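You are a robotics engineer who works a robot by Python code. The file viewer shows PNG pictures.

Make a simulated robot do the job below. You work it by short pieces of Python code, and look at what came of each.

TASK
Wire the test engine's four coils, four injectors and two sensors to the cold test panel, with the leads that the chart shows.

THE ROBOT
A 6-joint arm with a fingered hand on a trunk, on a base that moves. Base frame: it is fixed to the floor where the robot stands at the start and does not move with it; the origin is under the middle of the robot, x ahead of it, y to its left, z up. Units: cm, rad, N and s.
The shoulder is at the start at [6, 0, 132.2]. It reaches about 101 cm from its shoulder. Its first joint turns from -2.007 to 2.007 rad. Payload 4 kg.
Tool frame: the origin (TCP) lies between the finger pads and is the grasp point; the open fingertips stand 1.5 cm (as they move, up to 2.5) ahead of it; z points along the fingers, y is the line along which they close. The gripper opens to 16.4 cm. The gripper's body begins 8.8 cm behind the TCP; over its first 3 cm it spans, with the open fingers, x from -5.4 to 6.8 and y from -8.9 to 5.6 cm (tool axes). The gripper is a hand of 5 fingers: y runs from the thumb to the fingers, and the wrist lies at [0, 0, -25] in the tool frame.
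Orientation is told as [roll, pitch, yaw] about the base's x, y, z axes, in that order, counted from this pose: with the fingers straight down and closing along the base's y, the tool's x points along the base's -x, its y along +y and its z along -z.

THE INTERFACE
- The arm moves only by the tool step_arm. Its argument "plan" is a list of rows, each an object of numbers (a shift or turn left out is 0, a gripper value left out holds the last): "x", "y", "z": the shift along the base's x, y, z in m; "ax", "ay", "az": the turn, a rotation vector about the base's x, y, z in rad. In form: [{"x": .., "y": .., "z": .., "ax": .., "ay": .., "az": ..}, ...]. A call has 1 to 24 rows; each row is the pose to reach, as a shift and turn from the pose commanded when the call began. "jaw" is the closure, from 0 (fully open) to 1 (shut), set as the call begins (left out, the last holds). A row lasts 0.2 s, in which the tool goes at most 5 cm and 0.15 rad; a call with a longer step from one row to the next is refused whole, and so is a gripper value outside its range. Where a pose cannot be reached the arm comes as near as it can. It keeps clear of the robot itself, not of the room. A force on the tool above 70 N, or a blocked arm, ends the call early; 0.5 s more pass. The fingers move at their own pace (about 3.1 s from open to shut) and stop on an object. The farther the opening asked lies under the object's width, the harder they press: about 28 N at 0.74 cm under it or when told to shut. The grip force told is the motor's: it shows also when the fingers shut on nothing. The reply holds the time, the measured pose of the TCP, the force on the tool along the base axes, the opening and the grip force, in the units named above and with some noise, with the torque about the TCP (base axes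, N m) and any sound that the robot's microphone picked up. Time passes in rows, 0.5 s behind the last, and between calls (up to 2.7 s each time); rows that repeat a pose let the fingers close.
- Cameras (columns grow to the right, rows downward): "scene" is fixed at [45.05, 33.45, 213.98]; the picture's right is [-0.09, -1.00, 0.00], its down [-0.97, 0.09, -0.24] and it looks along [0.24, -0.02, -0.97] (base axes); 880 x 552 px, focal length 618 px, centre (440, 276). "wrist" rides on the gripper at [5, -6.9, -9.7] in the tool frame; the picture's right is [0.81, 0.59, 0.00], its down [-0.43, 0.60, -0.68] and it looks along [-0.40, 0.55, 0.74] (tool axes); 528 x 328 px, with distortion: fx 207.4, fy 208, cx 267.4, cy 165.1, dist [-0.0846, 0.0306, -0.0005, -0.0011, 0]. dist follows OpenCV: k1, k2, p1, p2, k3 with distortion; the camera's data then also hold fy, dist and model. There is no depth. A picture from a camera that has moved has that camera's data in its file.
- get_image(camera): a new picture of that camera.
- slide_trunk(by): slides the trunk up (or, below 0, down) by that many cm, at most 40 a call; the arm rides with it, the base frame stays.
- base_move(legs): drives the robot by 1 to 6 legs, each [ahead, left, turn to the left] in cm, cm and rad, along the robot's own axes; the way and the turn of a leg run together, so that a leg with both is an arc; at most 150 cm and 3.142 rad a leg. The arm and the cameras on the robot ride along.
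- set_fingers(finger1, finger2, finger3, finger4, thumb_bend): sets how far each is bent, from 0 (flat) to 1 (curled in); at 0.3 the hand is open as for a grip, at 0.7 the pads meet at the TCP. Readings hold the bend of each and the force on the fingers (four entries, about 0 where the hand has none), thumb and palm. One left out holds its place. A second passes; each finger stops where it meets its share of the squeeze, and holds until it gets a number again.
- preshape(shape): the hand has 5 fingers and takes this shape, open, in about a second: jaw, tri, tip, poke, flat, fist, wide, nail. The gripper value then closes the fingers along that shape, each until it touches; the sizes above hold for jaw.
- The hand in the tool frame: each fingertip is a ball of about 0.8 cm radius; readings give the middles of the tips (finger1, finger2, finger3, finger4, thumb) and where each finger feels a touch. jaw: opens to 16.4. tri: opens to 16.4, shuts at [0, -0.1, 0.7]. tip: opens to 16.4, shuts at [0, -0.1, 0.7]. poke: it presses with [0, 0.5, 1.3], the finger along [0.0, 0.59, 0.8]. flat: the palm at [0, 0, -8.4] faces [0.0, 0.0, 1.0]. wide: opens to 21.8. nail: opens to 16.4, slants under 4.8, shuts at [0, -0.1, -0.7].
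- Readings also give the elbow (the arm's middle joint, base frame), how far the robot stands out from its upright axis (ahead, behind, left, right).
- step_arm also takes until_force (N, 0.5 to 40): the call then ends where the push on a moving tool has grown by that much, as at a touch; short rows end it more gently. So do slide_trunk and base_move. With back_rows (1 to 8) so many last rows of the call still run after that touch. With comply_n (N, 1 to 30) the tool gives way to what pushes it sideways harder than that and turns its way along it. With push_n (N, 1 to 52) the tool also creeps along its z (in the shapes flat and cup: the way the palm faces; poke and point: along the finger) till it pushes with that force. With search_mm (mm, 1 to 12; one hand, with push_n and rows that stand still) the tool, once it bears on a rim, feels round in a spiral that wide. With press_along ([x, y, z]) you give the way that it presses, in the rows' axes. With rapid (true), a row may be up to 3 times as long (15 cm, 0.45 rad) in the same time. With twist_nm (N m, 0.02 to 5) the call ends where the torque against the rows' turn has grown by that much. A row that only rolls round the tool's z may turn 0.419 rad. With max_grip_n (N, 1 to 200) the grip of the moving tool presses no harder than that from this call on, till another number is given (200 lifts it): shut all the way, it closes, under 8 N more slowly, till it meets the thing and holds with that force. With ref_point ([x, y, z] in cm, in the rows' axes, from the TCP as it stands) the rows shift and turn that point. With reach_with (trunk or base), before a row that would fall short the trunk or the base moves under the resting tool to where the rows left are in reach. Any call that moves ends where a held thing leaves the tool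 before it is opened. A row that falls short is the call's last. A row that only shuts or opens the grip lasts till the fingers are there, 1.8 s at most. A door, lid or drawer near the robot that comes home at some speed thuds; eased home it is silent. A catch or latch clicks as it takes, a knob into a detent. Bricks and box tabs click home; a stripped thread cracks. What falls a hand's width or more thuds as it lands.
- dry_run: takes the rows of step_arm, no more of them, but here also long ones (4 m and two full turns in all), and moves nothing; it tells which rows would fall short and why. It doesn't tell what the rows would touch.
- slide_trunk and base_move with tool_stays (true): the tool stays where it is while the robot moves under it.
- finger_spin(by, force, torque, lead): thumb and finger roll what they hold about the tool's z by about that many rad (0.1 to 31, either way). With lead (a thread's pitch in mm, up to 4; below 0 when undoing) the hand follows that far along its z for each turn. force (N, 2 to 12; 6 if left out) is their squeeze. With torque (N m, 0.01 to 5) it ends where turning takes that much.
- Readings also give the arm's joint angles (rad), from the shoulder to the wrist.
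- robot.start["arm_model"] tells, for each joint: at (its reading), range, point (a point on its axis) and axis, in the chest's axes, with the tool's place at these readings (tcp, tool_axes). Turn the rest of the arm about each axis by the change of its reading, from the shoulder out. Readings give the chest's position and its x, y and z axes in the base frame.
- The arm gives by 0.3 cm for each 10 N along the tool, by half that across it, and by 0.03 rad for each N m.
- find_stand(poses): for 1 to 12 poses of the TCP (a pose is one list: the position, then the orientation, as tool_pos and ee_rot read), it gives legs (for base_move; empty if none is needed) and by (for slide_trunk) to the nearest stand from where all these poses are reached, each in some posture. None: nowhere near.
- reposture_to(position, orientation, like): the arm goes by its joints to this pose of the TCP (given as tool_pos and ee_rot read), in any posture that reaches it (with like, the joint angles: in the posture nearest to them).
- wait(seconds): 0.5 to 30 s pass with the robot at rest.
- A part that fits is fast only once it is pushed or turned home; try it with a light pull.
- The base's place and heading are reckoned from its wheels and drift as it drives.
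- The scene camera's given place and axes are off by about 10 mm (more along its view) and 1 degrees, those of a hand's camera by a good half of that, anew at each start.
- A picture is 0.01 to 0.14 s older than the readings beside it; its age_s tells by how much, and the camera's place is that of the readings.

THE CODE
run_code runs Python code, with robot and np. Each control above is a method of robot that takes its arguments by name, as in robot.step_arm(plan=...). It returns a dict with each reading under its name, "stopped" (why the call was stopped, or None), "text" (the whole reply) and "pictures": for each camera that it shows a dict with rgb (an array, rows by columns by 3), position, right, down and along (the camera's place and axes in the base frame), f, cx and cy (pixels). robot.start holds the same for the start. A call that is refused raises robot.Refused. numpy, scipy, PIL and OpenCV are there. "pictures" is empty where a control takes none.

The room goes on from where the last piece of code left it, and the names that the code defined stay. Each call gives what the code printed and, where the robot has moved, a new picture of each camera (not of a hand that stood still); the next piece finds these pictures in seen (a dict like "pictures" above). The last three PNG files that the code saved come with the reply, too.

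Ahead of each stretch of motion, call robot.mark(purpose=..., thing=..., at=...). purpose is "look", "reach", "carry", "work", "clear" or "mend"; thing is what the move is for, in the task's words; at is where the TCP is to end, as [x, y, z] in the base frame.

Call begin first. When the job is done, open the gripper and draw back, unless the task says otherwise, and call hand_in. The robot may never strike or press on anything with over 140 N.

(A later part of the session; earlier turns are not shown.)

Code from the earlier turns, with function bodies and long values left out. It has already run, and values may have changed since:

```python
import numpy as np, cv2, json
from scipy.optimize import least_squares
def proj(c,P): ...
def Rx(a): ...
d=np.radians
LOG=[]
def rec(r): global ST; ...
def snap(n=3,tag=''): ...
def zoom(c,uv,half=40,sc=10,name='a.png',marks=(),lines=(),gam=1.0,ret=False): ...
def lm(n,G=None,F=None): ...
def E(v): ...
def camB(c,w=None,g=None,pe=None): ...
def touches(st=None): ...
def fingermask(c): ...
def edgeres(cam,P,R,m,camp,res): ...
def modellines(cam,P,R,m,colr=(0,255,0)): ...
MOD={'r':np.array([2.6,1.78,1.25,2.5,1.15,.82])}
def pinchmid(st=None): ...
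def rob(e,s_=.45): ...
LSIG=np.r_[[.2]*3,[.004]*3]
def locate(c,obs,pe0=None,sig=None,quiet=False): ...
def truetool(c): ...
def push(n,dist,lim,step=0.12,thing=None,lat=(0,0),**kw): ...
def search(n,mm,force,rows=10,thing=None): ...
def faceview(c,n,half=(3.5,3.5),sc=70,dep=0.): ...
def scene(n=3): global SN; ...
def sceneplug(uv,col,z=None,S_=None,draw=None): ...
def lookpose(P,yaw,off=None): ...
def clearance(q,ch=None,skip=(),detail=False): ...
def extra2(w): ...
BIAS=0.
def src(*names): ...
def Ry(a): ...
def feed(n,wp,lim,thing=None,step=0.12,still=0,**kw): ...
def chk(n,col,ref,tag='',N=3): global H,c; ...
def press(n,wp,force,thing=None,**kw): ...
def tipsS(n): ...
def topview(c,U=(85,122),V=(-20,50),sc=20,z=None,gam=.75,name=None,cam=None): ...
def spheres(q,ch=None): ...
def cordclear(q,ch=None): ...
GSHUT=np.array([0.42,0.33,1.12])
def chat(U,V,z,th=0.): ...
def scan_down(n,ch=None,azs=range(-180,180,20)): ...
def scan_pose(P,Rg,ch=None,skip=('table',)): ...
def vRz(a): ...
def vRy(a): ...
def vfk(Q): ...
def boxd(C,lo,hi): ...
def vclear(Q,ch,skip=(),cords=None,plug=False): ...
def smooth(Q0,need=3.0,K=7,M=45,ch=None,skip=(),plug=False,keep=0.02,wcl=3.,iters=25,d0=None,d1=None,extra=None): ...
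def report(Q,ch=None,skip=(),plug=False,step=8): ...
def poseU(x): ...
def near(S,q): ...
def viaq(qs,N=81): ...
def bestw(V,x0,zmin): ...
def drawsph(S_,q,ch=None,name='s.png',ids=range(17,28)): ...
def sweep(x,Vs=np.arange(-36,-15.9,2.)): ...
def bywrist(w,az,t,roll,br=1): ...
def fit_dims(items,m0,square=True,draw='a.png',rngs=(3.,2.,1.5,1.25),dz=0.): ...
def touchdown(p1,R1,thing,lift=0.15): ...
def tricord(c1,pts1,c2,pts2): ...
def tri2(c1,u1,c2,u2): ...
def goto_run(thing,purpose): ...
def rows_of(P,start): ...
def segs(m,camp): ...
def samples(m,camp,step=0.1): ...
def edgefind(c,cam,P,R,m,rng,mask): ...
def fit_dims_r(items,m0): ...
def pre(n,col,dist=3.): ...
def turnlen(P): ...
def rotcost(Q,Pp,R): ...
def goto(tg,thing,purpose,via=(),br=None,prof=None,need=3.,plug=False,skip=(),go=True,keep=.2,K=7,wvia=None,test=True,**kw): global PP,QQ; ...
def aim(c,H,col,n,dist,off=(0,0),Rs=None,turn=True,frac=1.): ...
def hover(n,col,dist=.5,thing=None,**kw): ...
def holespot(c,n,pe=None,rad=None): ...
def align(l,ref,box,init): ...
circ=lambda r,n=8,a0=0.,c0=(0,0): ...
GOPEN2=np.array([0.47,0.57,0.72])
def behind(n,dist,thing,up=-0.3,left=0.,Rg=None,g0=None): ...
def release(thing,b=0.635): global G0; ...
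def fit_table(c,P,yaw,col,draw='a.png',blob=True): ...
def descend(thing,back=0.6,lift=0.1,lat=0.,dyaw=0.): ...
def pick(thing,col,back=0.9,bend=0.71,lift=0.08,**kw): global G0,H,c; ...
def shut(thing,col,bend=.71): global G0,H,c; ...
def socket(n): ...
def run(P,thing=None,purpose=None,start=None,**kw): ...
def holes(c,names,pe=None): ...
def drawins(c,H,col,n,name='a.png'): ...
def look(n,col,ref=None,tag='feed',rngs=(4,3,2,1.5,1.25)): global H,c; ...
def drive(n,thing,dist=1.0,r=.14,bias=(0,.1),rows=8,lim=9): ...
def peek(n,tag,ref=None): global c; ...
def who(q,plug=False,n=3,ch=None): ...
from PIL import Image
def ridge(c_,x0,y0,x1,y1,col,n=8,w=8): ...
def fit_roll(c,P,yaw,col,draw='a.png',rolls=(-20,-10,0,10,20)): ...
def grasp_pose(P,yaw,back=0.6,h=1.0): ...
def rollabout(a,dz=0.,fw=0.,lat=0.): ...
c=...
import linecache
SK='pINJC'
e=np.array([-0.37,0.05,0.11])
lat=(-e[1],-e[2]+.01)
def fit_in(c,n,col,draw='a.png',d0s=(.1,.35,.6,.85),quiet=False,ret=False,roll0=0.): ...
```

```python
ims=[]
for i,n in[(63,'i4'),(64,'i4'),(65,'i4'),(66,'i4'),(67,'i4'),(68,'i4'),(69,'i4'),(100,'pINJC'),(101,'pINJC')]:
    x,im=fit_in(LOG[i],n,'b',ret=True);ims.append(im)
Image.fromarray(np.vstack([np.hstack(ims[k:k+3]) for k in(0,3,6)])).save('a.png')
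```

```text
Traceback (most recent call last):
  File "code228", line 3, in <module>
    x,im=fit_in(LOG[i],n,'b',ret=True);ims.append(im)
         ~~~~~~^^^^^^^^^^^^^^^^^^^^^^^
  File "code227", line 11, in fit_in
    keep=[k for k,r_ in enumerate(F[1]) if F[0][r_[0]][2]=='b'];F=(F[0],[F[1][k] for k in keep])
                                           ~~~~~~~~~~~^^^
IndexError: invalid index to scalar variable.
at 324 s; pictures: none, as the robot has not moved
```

```python
def fit_in(c,n,col,draw='a.png',d0s=(.1,.35,.6,.85),quiet=False,ret=False,roll0=0.):
    """plug whose pin passes the mouth's centre: depth, roll, pitch, yaw"""
    cam=camB(c,pe=c.get('pe'));S_,Rs=socket(n);m=MOD[col].copy();mk_=fingermask(c);best=None
    def PRx(x):
        Rp=Rs@E(x[1:4]);return S_+Rs@[0,x[4],x[5]]+Rp[:,0]*(x[0]-m[3]),Rp
    sig=np.array([1,.25,.15,.15,.05,.05])
    for d0 in d0s:
        x=np.array([d0,roll0,0,0,0,0.]);x0=x.copy()
        for rng in(3.,2.,1.5,1.25):
            F=edgefind(c,cam,*PRx(x),m,rng,mk_);sg=segs(m,F[0]);F=(F[0],[r_ for r_ in F[1] if sg[r_[0]][2]=='b'])
            o=least_squares(lambda x:np.r_[rob(edgeres(cam,*PRx(x),m,*F)),.7*((x-x0)/sig)],x,max_nfev=15);x=o.x
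        e=edgeres(cam,*PRx(x),m,*F);w=np.array([r_[4] for r_ in F[1]]);sc=(w*np.exp(-(e/w/.6)**2)).sum()
        if best is None or sc>best[0]: best=(sc,x)
    sc,x=best;Pp,Rp=PRx(x);p,R=truetool(c);mid=p+R@pinchmid(c['st'])
    if not quiet: print(c['tag'],'depth %.2f'%x[0],'roll,pitch,yaw',np.degrees(x[1:4]).round(1),'off',x[4:].round(2),'pinch on plug',((mid-Pp)@Rp).round(2),'score %.0f'%sc)
    if draw or ret:
        im=zoom(c,proj(cam,S_)+[15,8],(30,22),9 if ret else 16,None if ret else draw,gam=.7,ret=True,lines=modellines(cam,Pp,Rp,m),marks=[proj(cam,S_)])
        if ret: return x,im
    return x
ims=[]
for i,n in[(63,'i4'),(64,'i4'),(65,'i4'),(66,'i4'),(67,'i4'),(68,'i4'),(69,'i4'),(100,'pINJC'),(101,'pINJC')]:
    x,im=fit_in(LOG[i],n,'b',ret=True);ims.append(im)
Image.fromarray(np.vstack([np.hstack(ims[k:k+3]) for k in(0,3,6)])).save('a.png')
```

```text
feed i4 depth 0.12 roll,pitch,yaw [-8.7 -8.3 -5.6] off [-0.02 -0.03] pinch on plug [-0.69 -0.21  0.58] score 30
feed i4 depth 0.20 roll,pitch,yaw [-7.4 -8.3 -4.9] off [-0.02 -0.02] pinch on plug [-0.57 -0.05  0.49] score 29
feed i4 depth 0.29 roll,pitch,yaw [ 3.5 -6.1 -7. ] off [0.01 0.  ] pinch on plug [-0.53 -0.07  0.68] score 28
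feed i4 depth 0.27 roll,pitch,yaw [-11.   -9.1  -1.8] off [ 0. -0.] pinch on plug [-0.53 -0.19  0.76] score 27
feed i4 depth 0.45 roll,pitch,yaw [-3.2 -4.5 -4.9] off [-0.01 -0.01] pinch on plug [-0.07 -0.12  0.69] score 23
behind i4 depth 0.40 roll,pitch,yaw [-11.2  -2.6  -5.9] off [ 0.03 -0.01] pinch on plug [-2.5  -0.47 -0.27] score 64
home i4 depth 0.82 roll,pitch,yaw [-3.4 -0.3 -5.7] off [ 0.02 -0.02] pinch on plug [-1.88 -0.29  0.18] score 43
feed pINJC depth 0.36 roll,pitch,yaw [ 5.6 -9.4 -6.6] off [ 0. -0.] pinch on plug [-0.7  -0.28  0.55] score 37
feed pINJC depth 0.38 roll,pitch,yaw [ 7.  -7.5 -4.5] off [-0.   -0.01] pinch on plug [-0.19 -0.04  0.29] score 32
at 324 s; pictures: a.png
```

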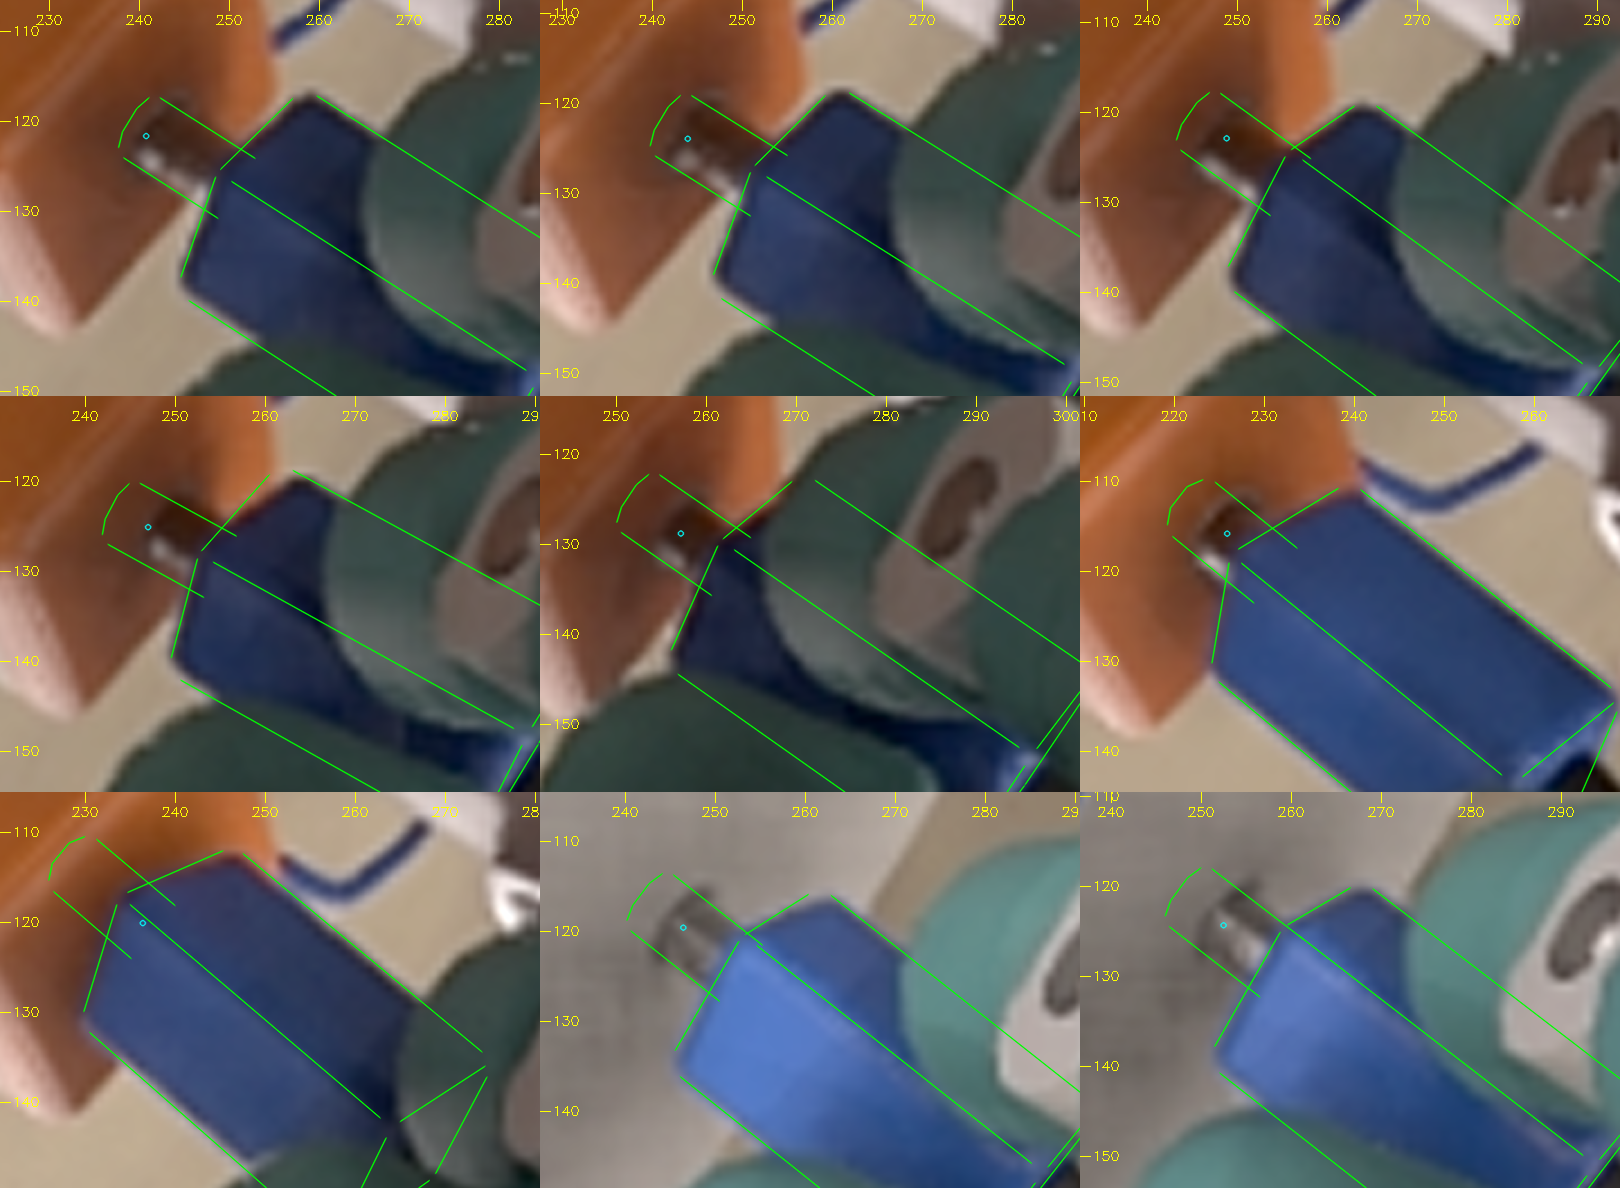

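```python
robot.mark(purpose="work",thing="blue lead's plug in INJ C",at=[float(v) for v in ST['tool_pos']])
r=rec(robot.set_fingers(finger1=0.635,finger3=0.635));print(r['bend'],r['finger forces']);tipsS(SK)
pe=c['pe'];c=snap(3,'open INJC');c['pe']=pe;locate(c,holes(c,['pINJD'],pe),pe,sig=np.r_[[.06]*3,LSIG[3:]],quiet=True);x=fit_in(c,SK,'b')
```

```text
[0.63, 0.81, 0.63, 0.91, 1.0] [0.0, 0.0, 0.1, 0.1, 0.1, 0.1]
tips f1,f3,f2 (along,left,up) [[-2.19, -1.94, 0.19], [-2.37, 2.22, 0.17], [-2.07, 0.12, 2.6]]
pINJD [298.8  50.4] pred [298.4  51.5] area 41.6875
open INJC depth 0.36 roll,pitch,yaw [ 6.9 -7.2 -4.3] off [-0.01 -0.  ] pinch on plug [-0.32  0.09  0.46] score 43
at 326 s; pictures: scene, wrist, a.png
```

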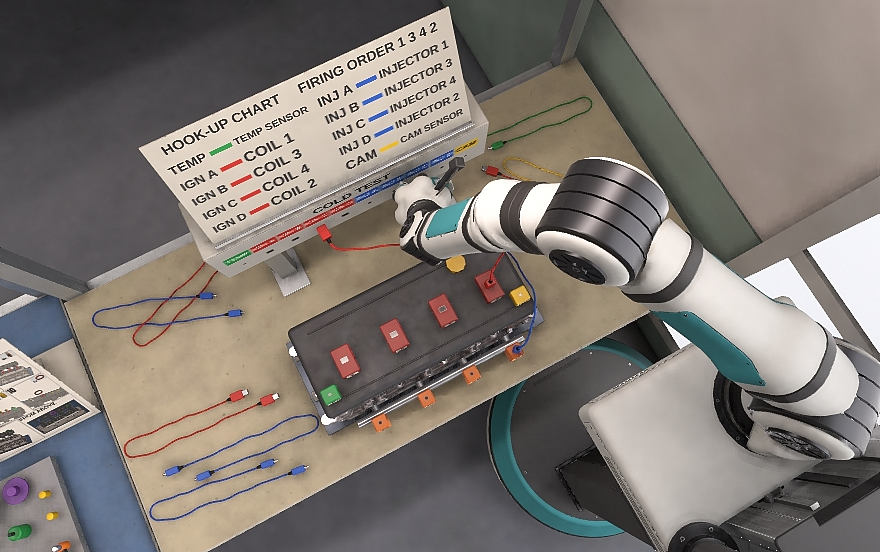

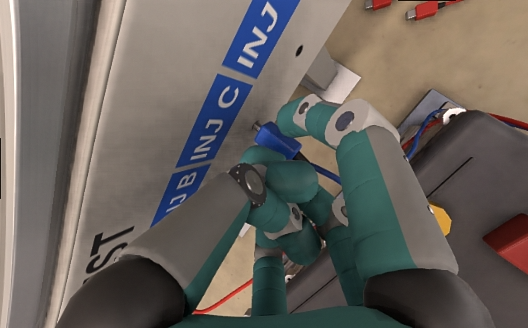

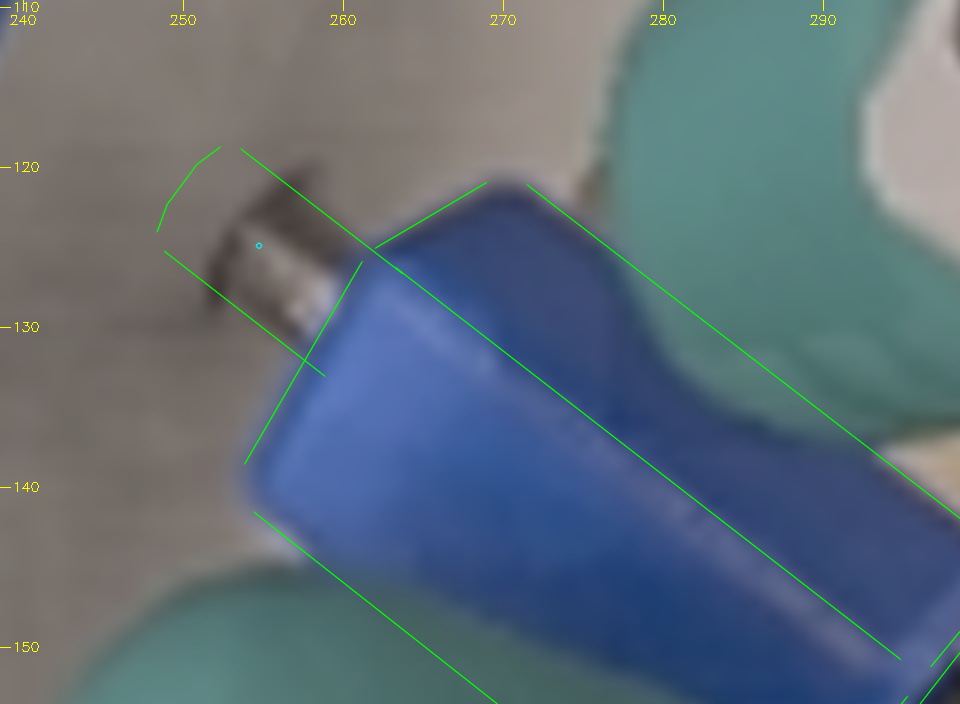

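```python
G0=GOPEN2.copy()
r=behind(SK,4.55,"rear of the blue plug in INJ C",up=-0.3);tipsS(SK);print(r['finger forces'])
pe=c['pe'];c=snap(3,'behind INJC');c['pe']=pe;locate(c,holes(c,['pINJD','pINJB'],pe),pe,sig=np.r_[[.08]*3,LSIG[3:]],quiet=True);x=fit_in(c,SK,'b');tipsS(SK)
```

```text
tips f1,f3,f2 (along,left,up) [[-4.53, -2.05, -0.03], [-4.51, 2.12, -0.09], [-4.33, 0.02, 2.36]]
[0.0, 0.0, 0.1, 0.1, 0.0, 0.1]
pINJD [262.1  39. ] pred [262.8  37.9] area 54.5625
pINJB [199.9 170.6] pred [200.3 170.2] area 25.5625
behind INJC depth 0.35 roll,pitch,yaw [ 7.6 -7.9 -4.7] off [0.01 0.  ] pinch on plug [-2.56 -0.38  0.55] score 69
tips f1,f3,f2 (along,left,up) [[-4.56, -2.12, -0.04], [-4.53, 2.05, -0.09], [-4.36, -0.05, 2.36]]
at 327 s; pictures: scene, wrist, a.png
```

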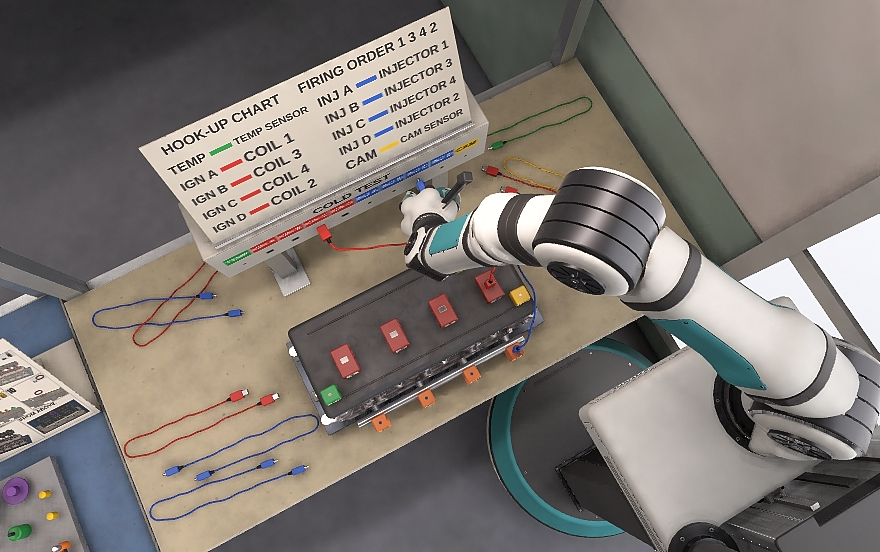

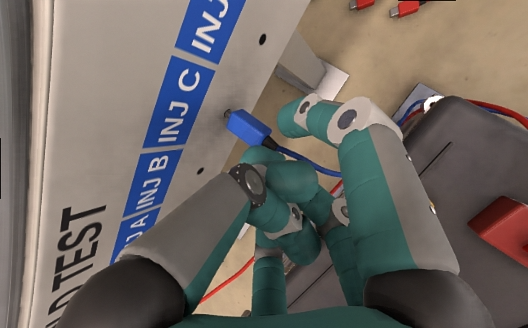

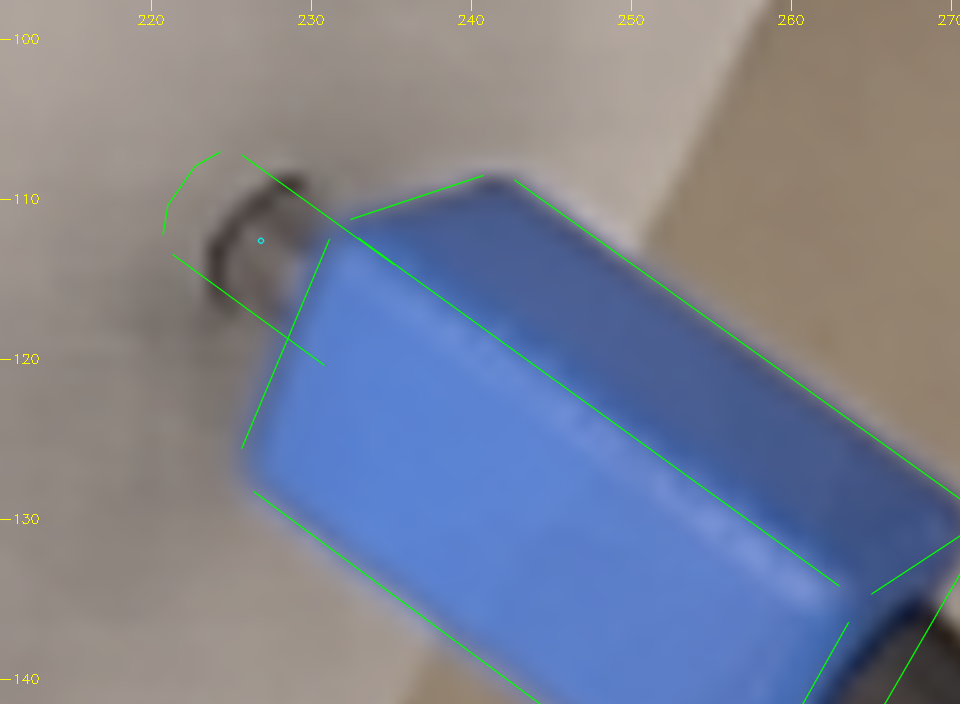

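```python
r=rec(robot.set_fingers(finger1=0.70,finger3=0.70));q=tipsS(SK);print(r['finger forces'])
m=q[:2].mean(0);lat=(0.05-m[1],-0.2-m[2]);print(lat)
r=feed(SK,[(0.2,*lat),(.8,lat[0],lat[1]+.12),(1.55,lat[0],lat[1]+.25)],16,"blue lead's plug home in INJ C",step=.14);tipsS(SK)
pe=c['pe'];c=snap(3,'home INJC');c['pe']=pe;locate(c,holes(c,['pINJD'],pe),pe,sig=np.r_[[.08]*3,LSIG[3:]],quiet=True);x=fit_in(c,SK,'b')
```

```text
tips f1,f3,f2 (along,left,up) [[-4.32, -0.91, 0.13], [-4.15, 0.85, 0.25], [-4.35, -0.04, 2.34]]
[0.2, 0.0, 0.9, 0.0, 0.1, 0.1]
(np.float64(0.08162811829868628), np.float64(-0.3909602228357013))
moved [ 0.38  0.1  -0.58] force [-10.   -0.2   0.3] fingers 3.6 8.5 ['stopped in row 15: the force on the tool changed by as much as was asked; the commanded po']
tips f1,f3,f2 (along,left,up) [[-4.03, -0.74, -0.58], [-4.21, 0.69, -0.55], [-4.06, 0.14, 1.73]]
pINJD [262.   39.9] pred [260.9  38.4] area 57.375
home INJC depth 0.29 roll,pitch,yaw [  8.8 -15.9  -0.6] off [-0.01 -0.01] pinch on plug [-1.79 -0.1   0.48] score 57
at 332 s; pictures: scene, wrist, a.png
```

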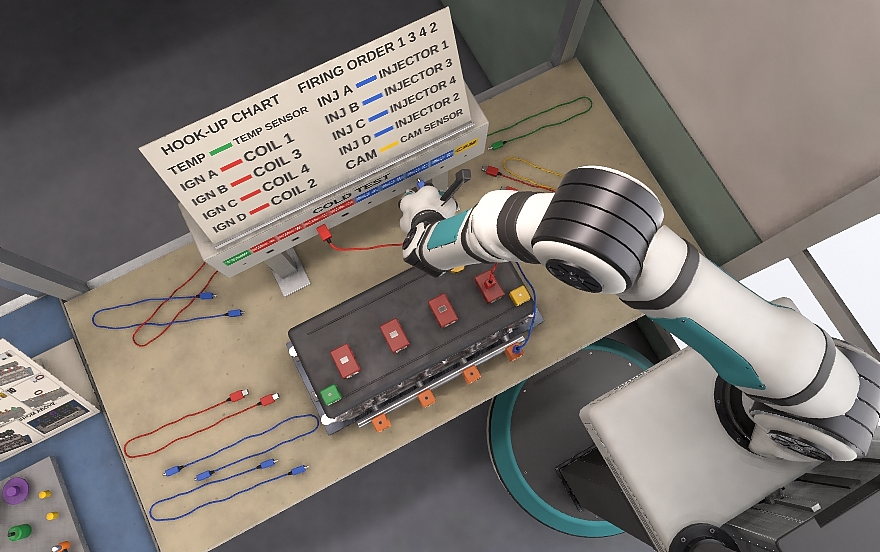

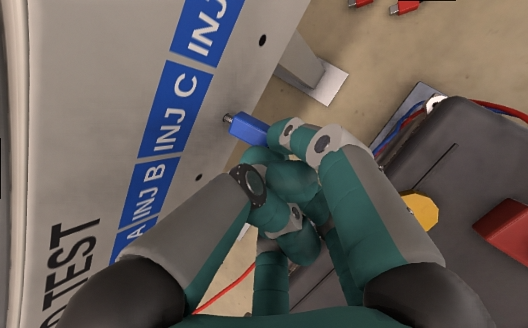

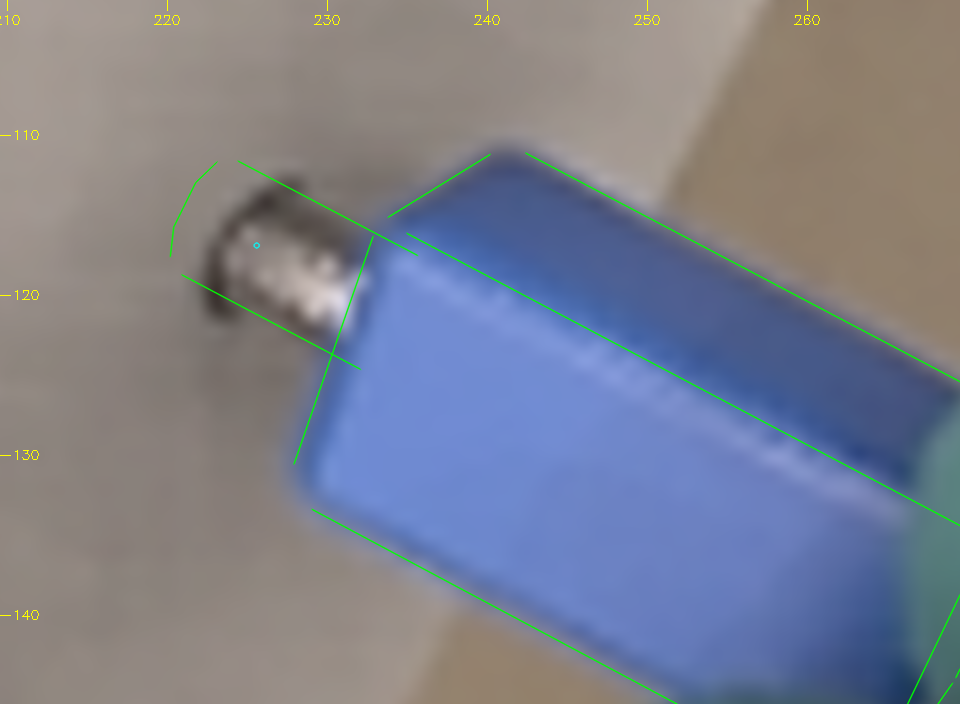

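```python
r=feed(SK,[(0.0,0.05,.7)],8,"blue lead's plug home in INJ C",step=.18);tipsS(SK)
pe=c['pe'];c=snap(3,'level INJC');c['pe']=pe;locate(c,holes(c,['pINJD'],pe),pe,sig=np.r_[[.08]*3,LSIG[3:]],quiet=True);x=fit_in(c,SK,'b')
```

```text
moved [-0.27 -0.19  0.15] force [-6.7 -1.3 -1. ] fingers 9.9 2.2 ['stopped in row 3: the held thing left the tool; the commanded pose is now the measured one']
tips f1,f3,f2 (along,left,up) [[-4.01, -0.94, 0.06], [-4.22, 0.69, -0.33], [-4.26, -0.1, 1.91]]
pINJD [259.5  40. ] pred [259.5  41. ] area 57.375
level INJC depth 0.29 roll,pitch,yaw [ 9.1 -9.6  4.4] off [-0.01 -0.01] pinch on plug [-1.93  0.15  0.4 ] score 57
at 333 s; pictures: scene, wrist, a.png
```

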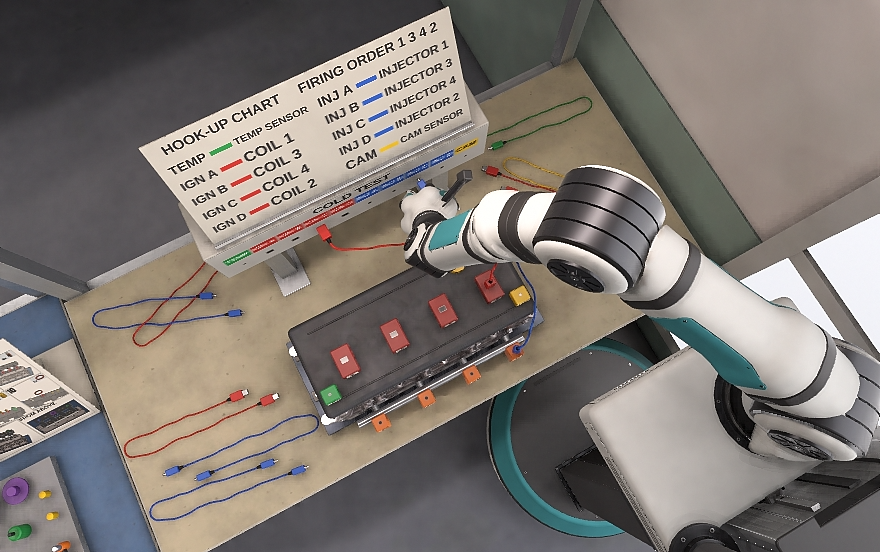

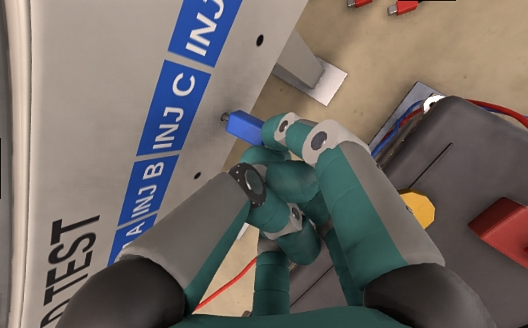

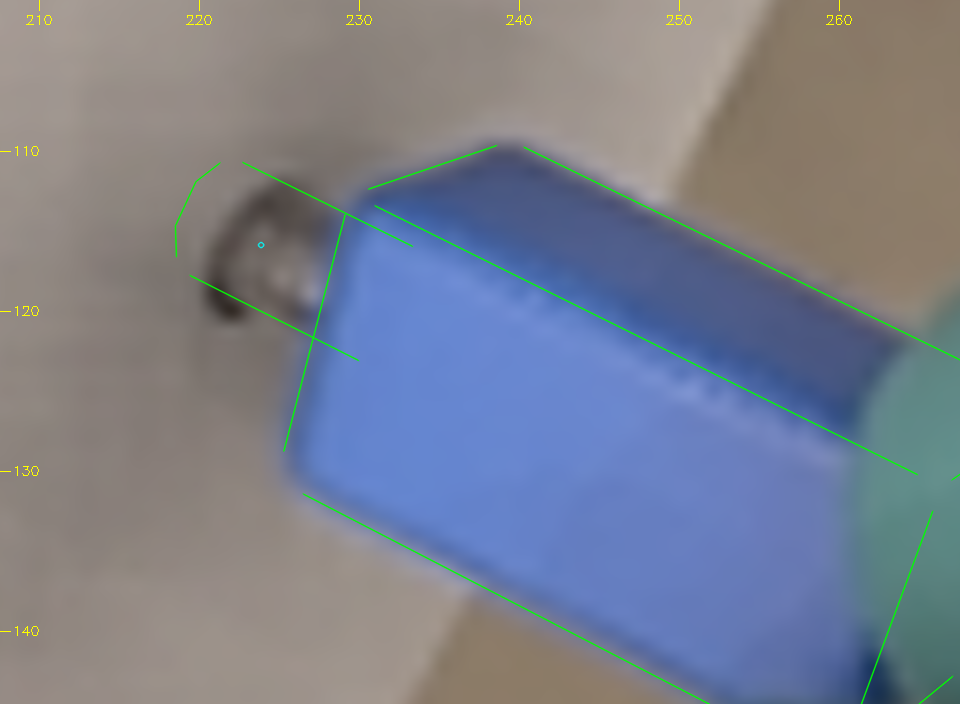

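```python
def tilt(x):
    p_,y_=np.degrees(x[2:4]);print('seen tilt %.1f (minus: tail down-right), along view %.1f'%(.63*p_-.78*y_,.78*p_+.63*y_+9))
def check_in(n,col,tag,ref):
    global c
    pe=c['pe'];c=snap(3,tag+' '+n);c['pe']=pe
    if ref: locate(c,holes(c,ref,pe),pe,sig=np.r_[[.08]*3,LSIG[3:]],quiet=True)
    x=fit_in(c,n,col);tilt(x);tipsS(n);return x
r=feed(SK,[(0.15,0.6,.2)],8,"blue lead's plug home in INJ C",step=.2)
check_in(SK,'b','centre',['pINJD']);
```

```text
moved [0.06 0.54 0.1 ] force [-9.6 -1.6  0.6] fingers 6.1 6.9 []
pINJD [264.1  30.9] pred [264.6  31.5] area 59.625
centre pINJC depth 0.30 roll,pitch,yaw [  3.6 -10.3 -15.2] off [0.03 0.  ] pinch on plug [-1.69 -0.15  0.54] score 59
seen tilt 5.4 (minus: tail down-right), along view -8.6
tips f1,f3,f2 (along,left,up) [[-4.12, 0.06, -0.13], [-3.71, 1.73, 0.01], [-4.09, 0.41, 2.09]]
at 334 s; pictures: scene, wrist, a.png
```

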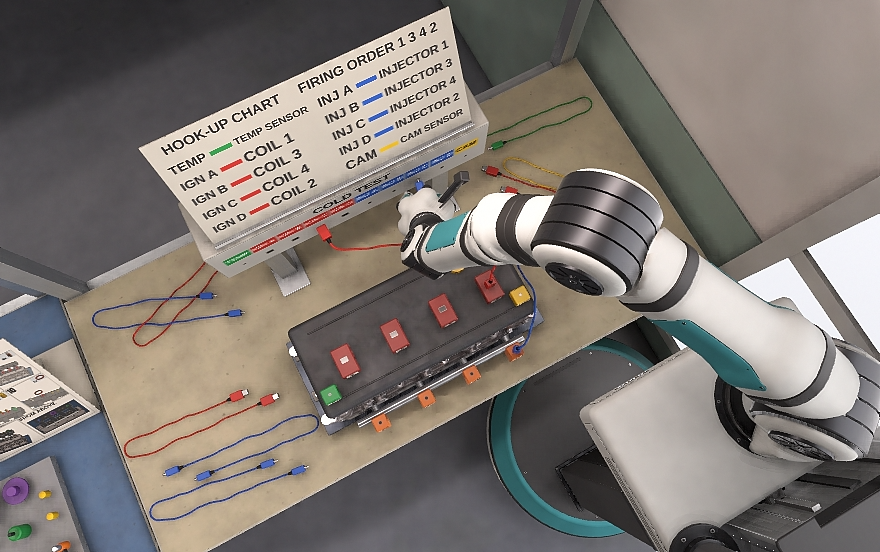

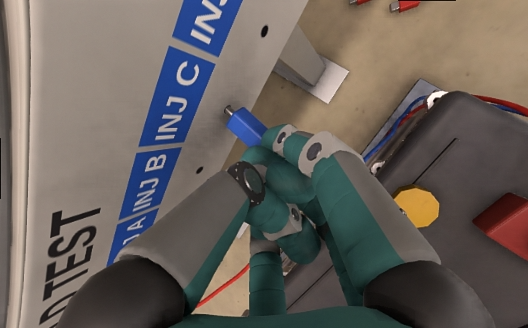

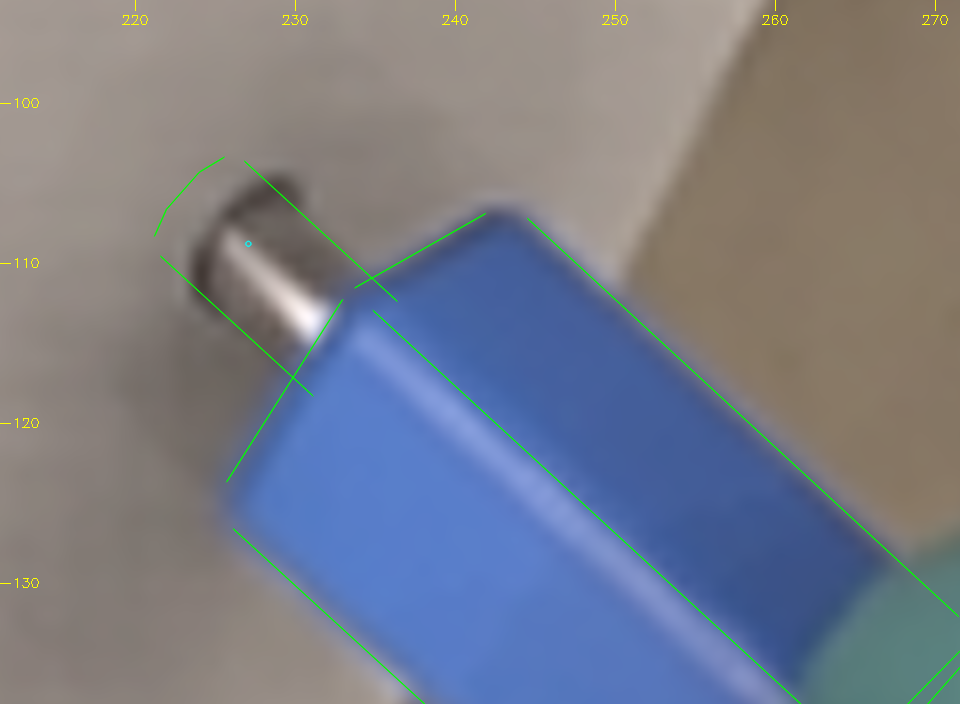

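```python
S_,Rs=socket(SK)
for l,n in [(LOG[68],'i4'),(LOG[69],'i4')]+[(l,SK) for l in LOG[100:]]:
    p,R=truetool(l);S_,Rs=socket(n);T=(p+np.array(l['st']['fingertips'])@R.T-S_)@Rs;t=touches(l['st'])
    print(l['tag'][:12],'f1',T[0].round(2),None if t[0] is None else ((p+R@np.array(t[0])-S_)@Rs).round(2),'f3',T[2].round(2),None if t[2] is None else ((p+R@np.array(t[2])-S_)@Rs).round(2),l['st']['finger forces'][0:3:2])
S_,Rs=socket(SK);SN=scene(6)
box=lambda cam,P,R:modellines(cam,P,R,MOD['b'])
zoom(SN,proj(SN,S_)+[2,6],(22,18),24,'s.png',gam=.8,lines=box(SN,S_+Rs[:,0]*(.3-2.3),Rs@Rx(d(6))),marks=[proj(SN,lm(n)) for n in('pINJB','pINJD','pINJC')])
```

```text
behind i4 f1 [-4.35 -2.15 -0.47] None f3 [-4.46  2.04 -0.37] None [0.0, 0.0]
home i4 f1 [-3.51 -0.84  0.04] [-3.3  -0.41  0.12] f3 [-3.43  1.02  0.25] [-3.23  0.51  0.15] [5.6, 3.1]
feed pINJC f1 [-2.74 -1.27 -0.12] [-2.74 -0.67 -0.07] f3 [-2.64  1.26  0.32] [-2.72  0.67  0.24] [5.3, 5.3]
feed pINJC f1 [-2.13 -1.1  -0.21] [-2.22 -0.62 -0.13] f3 [-2.03  1.34  0.22] [-2.15  0.79  0.12] [5.8, 5.2]
open INJC f1 [-2.2  -1.87  0.2 ] None f3 [-2.38  2.29  0.18] None [0.0, 0.1]
behind INJC f1 [-4.56 -2.11 -0.07] None f3 [-4.54  2.06 -0.12] None [0.0, 0.1]
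home INJC f1 [-3.98 -0.78 -0.51] [-3.57 -0.62 -0.49] f3 [-4.16  0.66 -0.48] [-3.44  0.52 -0.91] [3.6, 8.5]
level INJC f1 [-4.01 -0.84  0.05] [-3.49 -0.77 -0.28] f3 [-4.22  0.78 -0.34] [-4.05  0.16 -0.54] [9.9, 2.2]
centre pINJC f1 [-4.11  0.07 -0.09] [-3.45  0.19 -0.38] f3 [-3.7   1.74  0.05] [-3.31  1.36  0.01] [6.1, 6.9]
at 334 s; pictures: s.png
```

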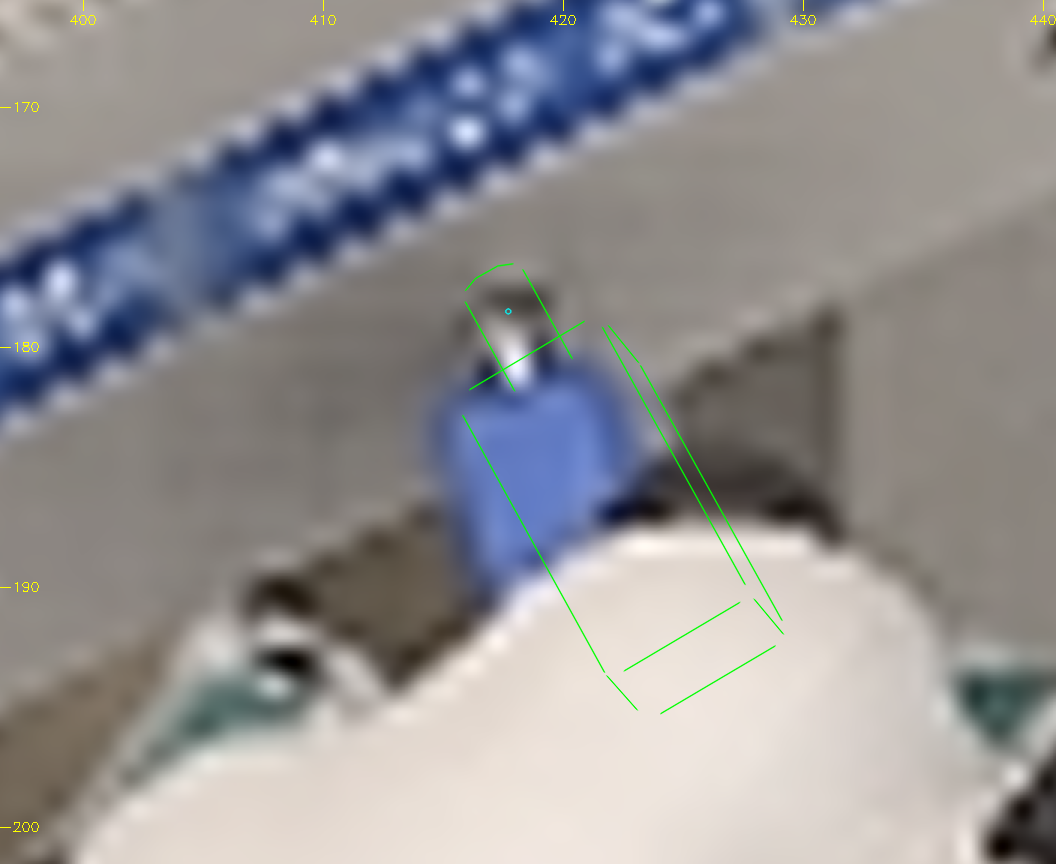

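```python
r=press(SK,[(0,0,.05),(0,-.15,.15),(0,-.3,.25),(0,-.42,.28),(0,-.48,.28),(0,-.48,.28),(0,-.48,.28)],5.,"blue lead's plug home in INJ C")
def state(n):
    p,R=truetool(c);S_,Rs=socket(n);t=touches(c['st']);print('touch',[None if t[k] is None else ((p+R@np.array(t[k])-S_)@Rs).round(2).tolist() for k in(0,2)],'hand centre',((p+R@GSHUT-S_)@Rs).round(2))
check_in(SK,'b','centre2',['pINJD']);state(SK);print(GSHUT)
```

```text
moved [-0.13 -0.42  0.41] force [-3.7 -1.  -0. ] fingers 4.6 1.3 ['mean force: [-2.59, -2.58, -0.06]', 'stopped in row 7: the held thing left the tool; the commanded pose is now the measured one']
pINJD [262.8  38.8] pred [262.8  38.3] area 53.8125
centre2 pINJC depth 0.27 roll,pitch,yaw [ 1.  -7.7 -5. ] off [0.04 0.01] pinch on plug [-1.81 -0.26  0.66] score 57
seen tilt -0.9 (minus: tail down-right), along view -0.1
tips f1,f3,f2 (along,left,up) [[-4.04, -0.6, 0.34], [-4.15, 0.98, 0.3], [-4.25, 0.07, 2.55]]
touch [[-3.55, -0.51, 0.07], [-3.85, 0.62, -0.02]] hand centre [-4.14 -0.12 -0.26]
[0.42 0.33 1.12]
at 336 s; pictures: scene, wrist, a.png
```

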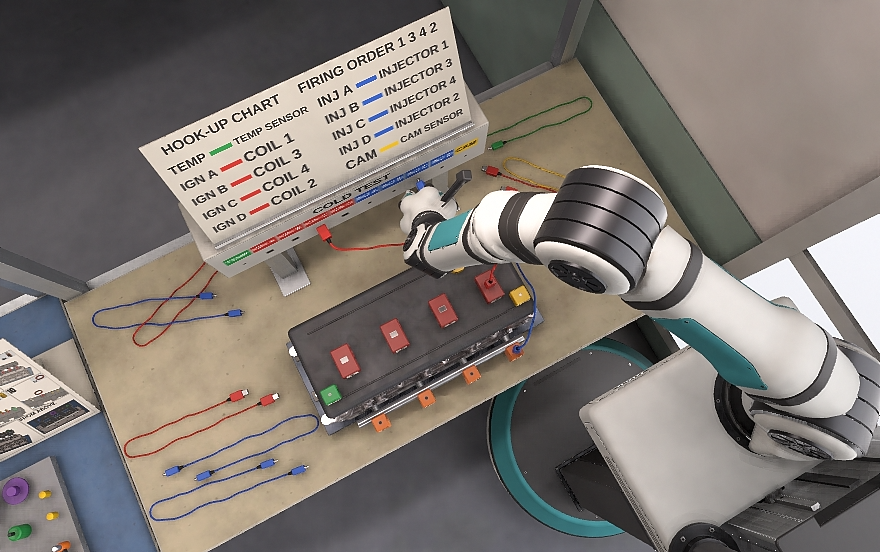

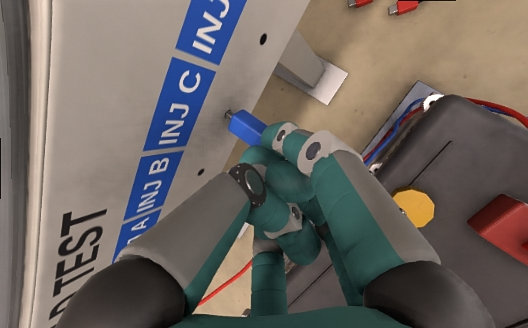

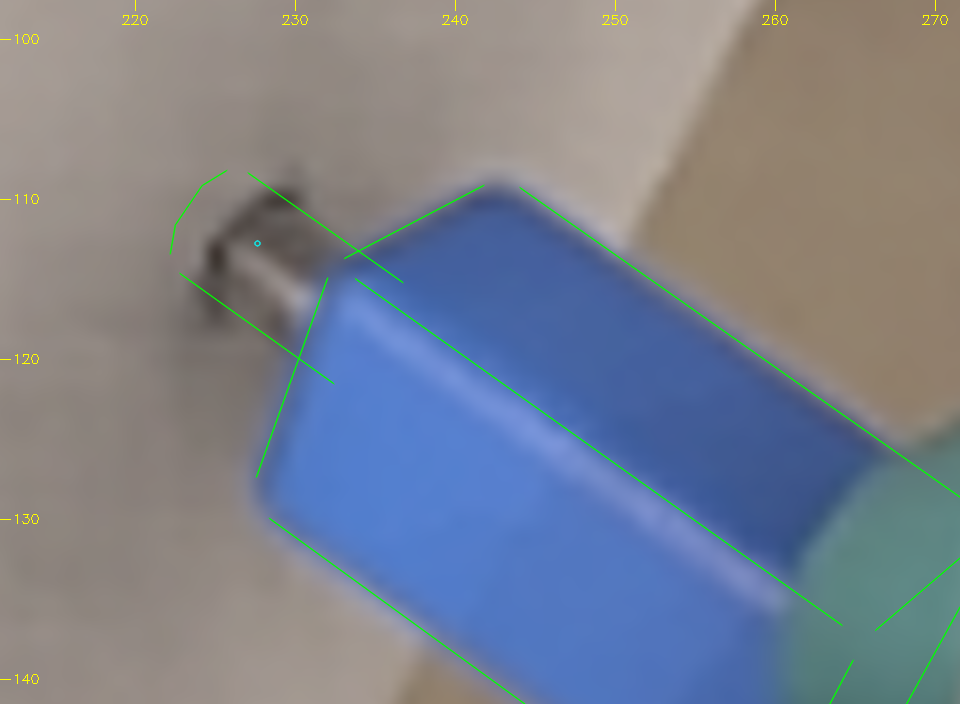

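```python
r=press(SK,[(0,0,.0),(0,0,.03),(0,0,.06),(0,0,.08),(0,0,.08),(0,0,.08)],8.,"blue lead's plug home in INJ C")
check_in(SK,'b','push8',['pINJD']);state(SK)
```

```text
moved [ 0.16  0.01 -0.04] force [-9.  -0.5  0.6] fingers 4.8 5.5 ['mean force: [-7.02, -3.68, 0.57]']
pINJD [265.7  38.5] pred [265.2  38.7] area 52.9375
push8 pINJC depth 0.37 roll,pitch,yaw [-0.9 -6.5 -4.7] off [ 0.02 -0.01] pinch on plug [-1.7  -0.18  0.69] score 54
seen tilt -0.4 (minus: tail down-right), along view 1.0
tips f1,f3,f2 (along,left,up) [[-4.03, -0.59, 0.32], [-3.86, 0.89, 0.34], [-4.06, 0.1, 2.52]]
touch [[-3.47, -0.54, 0.19], [-3.35, 0.82, 0.16]] hand centre [-3.97 -0.05 -0.23]
at 338 s; pictures: scene, wrist, a.png
```

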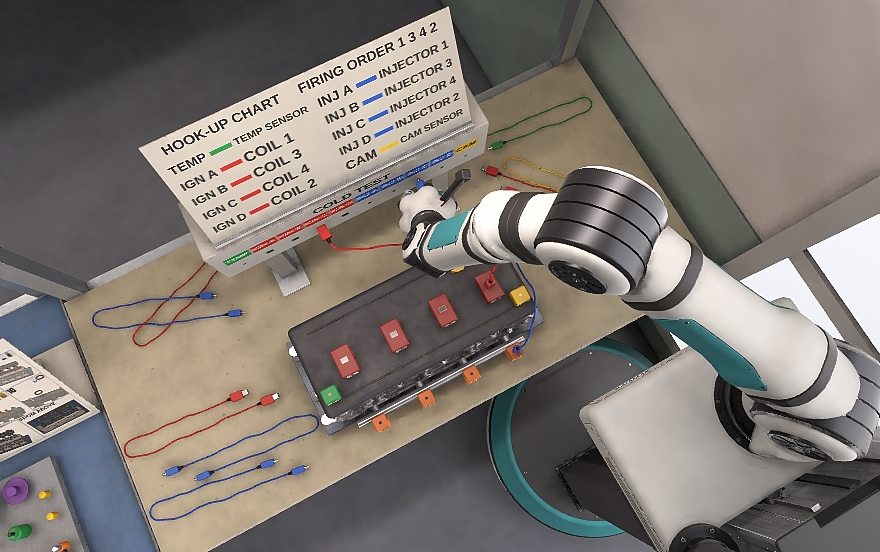

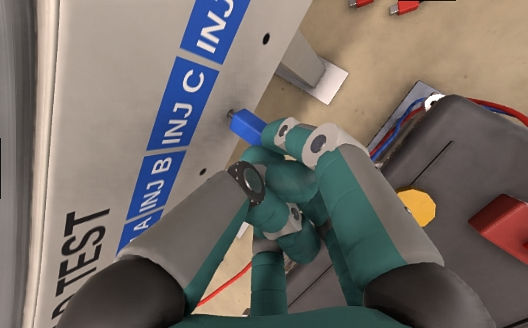

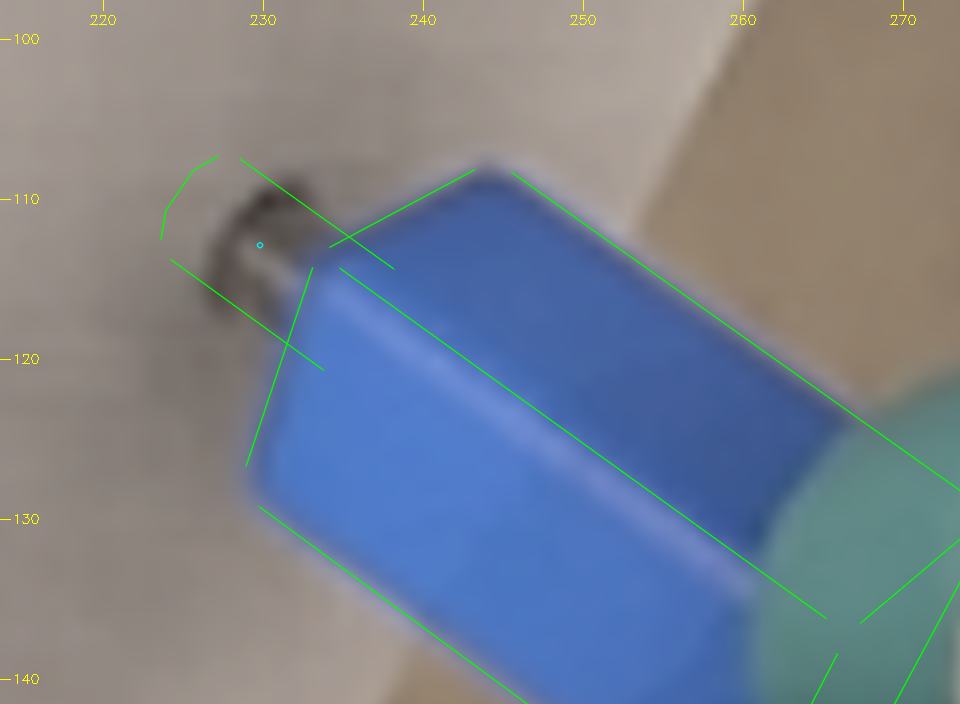

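```python
S_,Rs=socket(SK);SN=scene(8)
zoom(SN,proj(SN,S_)+[2,6],(22,18),24,'s.png',gam=.8,lines=modellines(SN,S_+Rs[:,0]*(.35-2.3),Rs,MOD['b']),marks=[proj(SN,lm(n)) for n in('pINJB','pINJD','pINJC')])
print(ST['ft_torque'],BIAS)
```

```text
[0.01, 0.04, 0.0] 0.0
at 338 s; pictures: s.png
```

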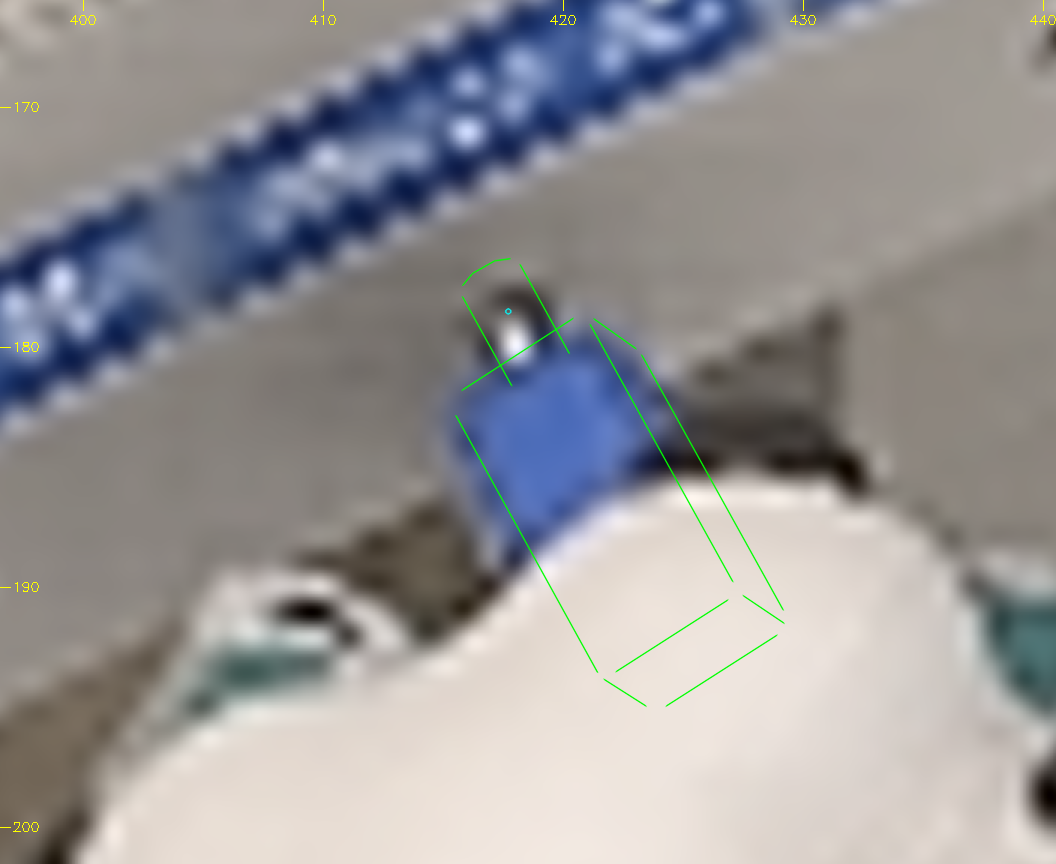

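```python
r=press(SK,[(0,-.02,.0),(0,-.04,.0),(0,-.05,.0),(0,-.05,.0),(0,-.05,.0),(0,-.05,.0)],15.,"blue lead's plug home in INJ C")
check_in(SK,'b','push15',['pINJD']);state(SK)
```

```text
moved [ 0.48 -0.05  0.21] force [-14.1  -0.2   1.8] fingers 7.5 8.4 ['mean force: [-11.26, -4.53, 2.27]']
pINJD [271.9  41.6] pred [273.4  42.5] area 50.4375
push15 pINJC depth 0.46 roll,pitch,yaw [ 1.7 -6.9 -3.2] off [ 0.01 -0.01] pinch on plug [-1.64 -0.14  0.63] score 54
seen tilt -1.9 (minus: tail down-right), along view 1.6
tips f1,f3,f2 (along,left,up) [[-3.84, -0.79, 0.22], [-3.76, 0.74, 0.29], [-3.65, 0.07, 2.69]]
touch [[-3.28, -0.58, 0.2], [-3.27, 0.77, 0.08]] hand centre [-3.54 -0.06 -0.1 ]
at 339 s; pictures: scene, wrist, a.png
```

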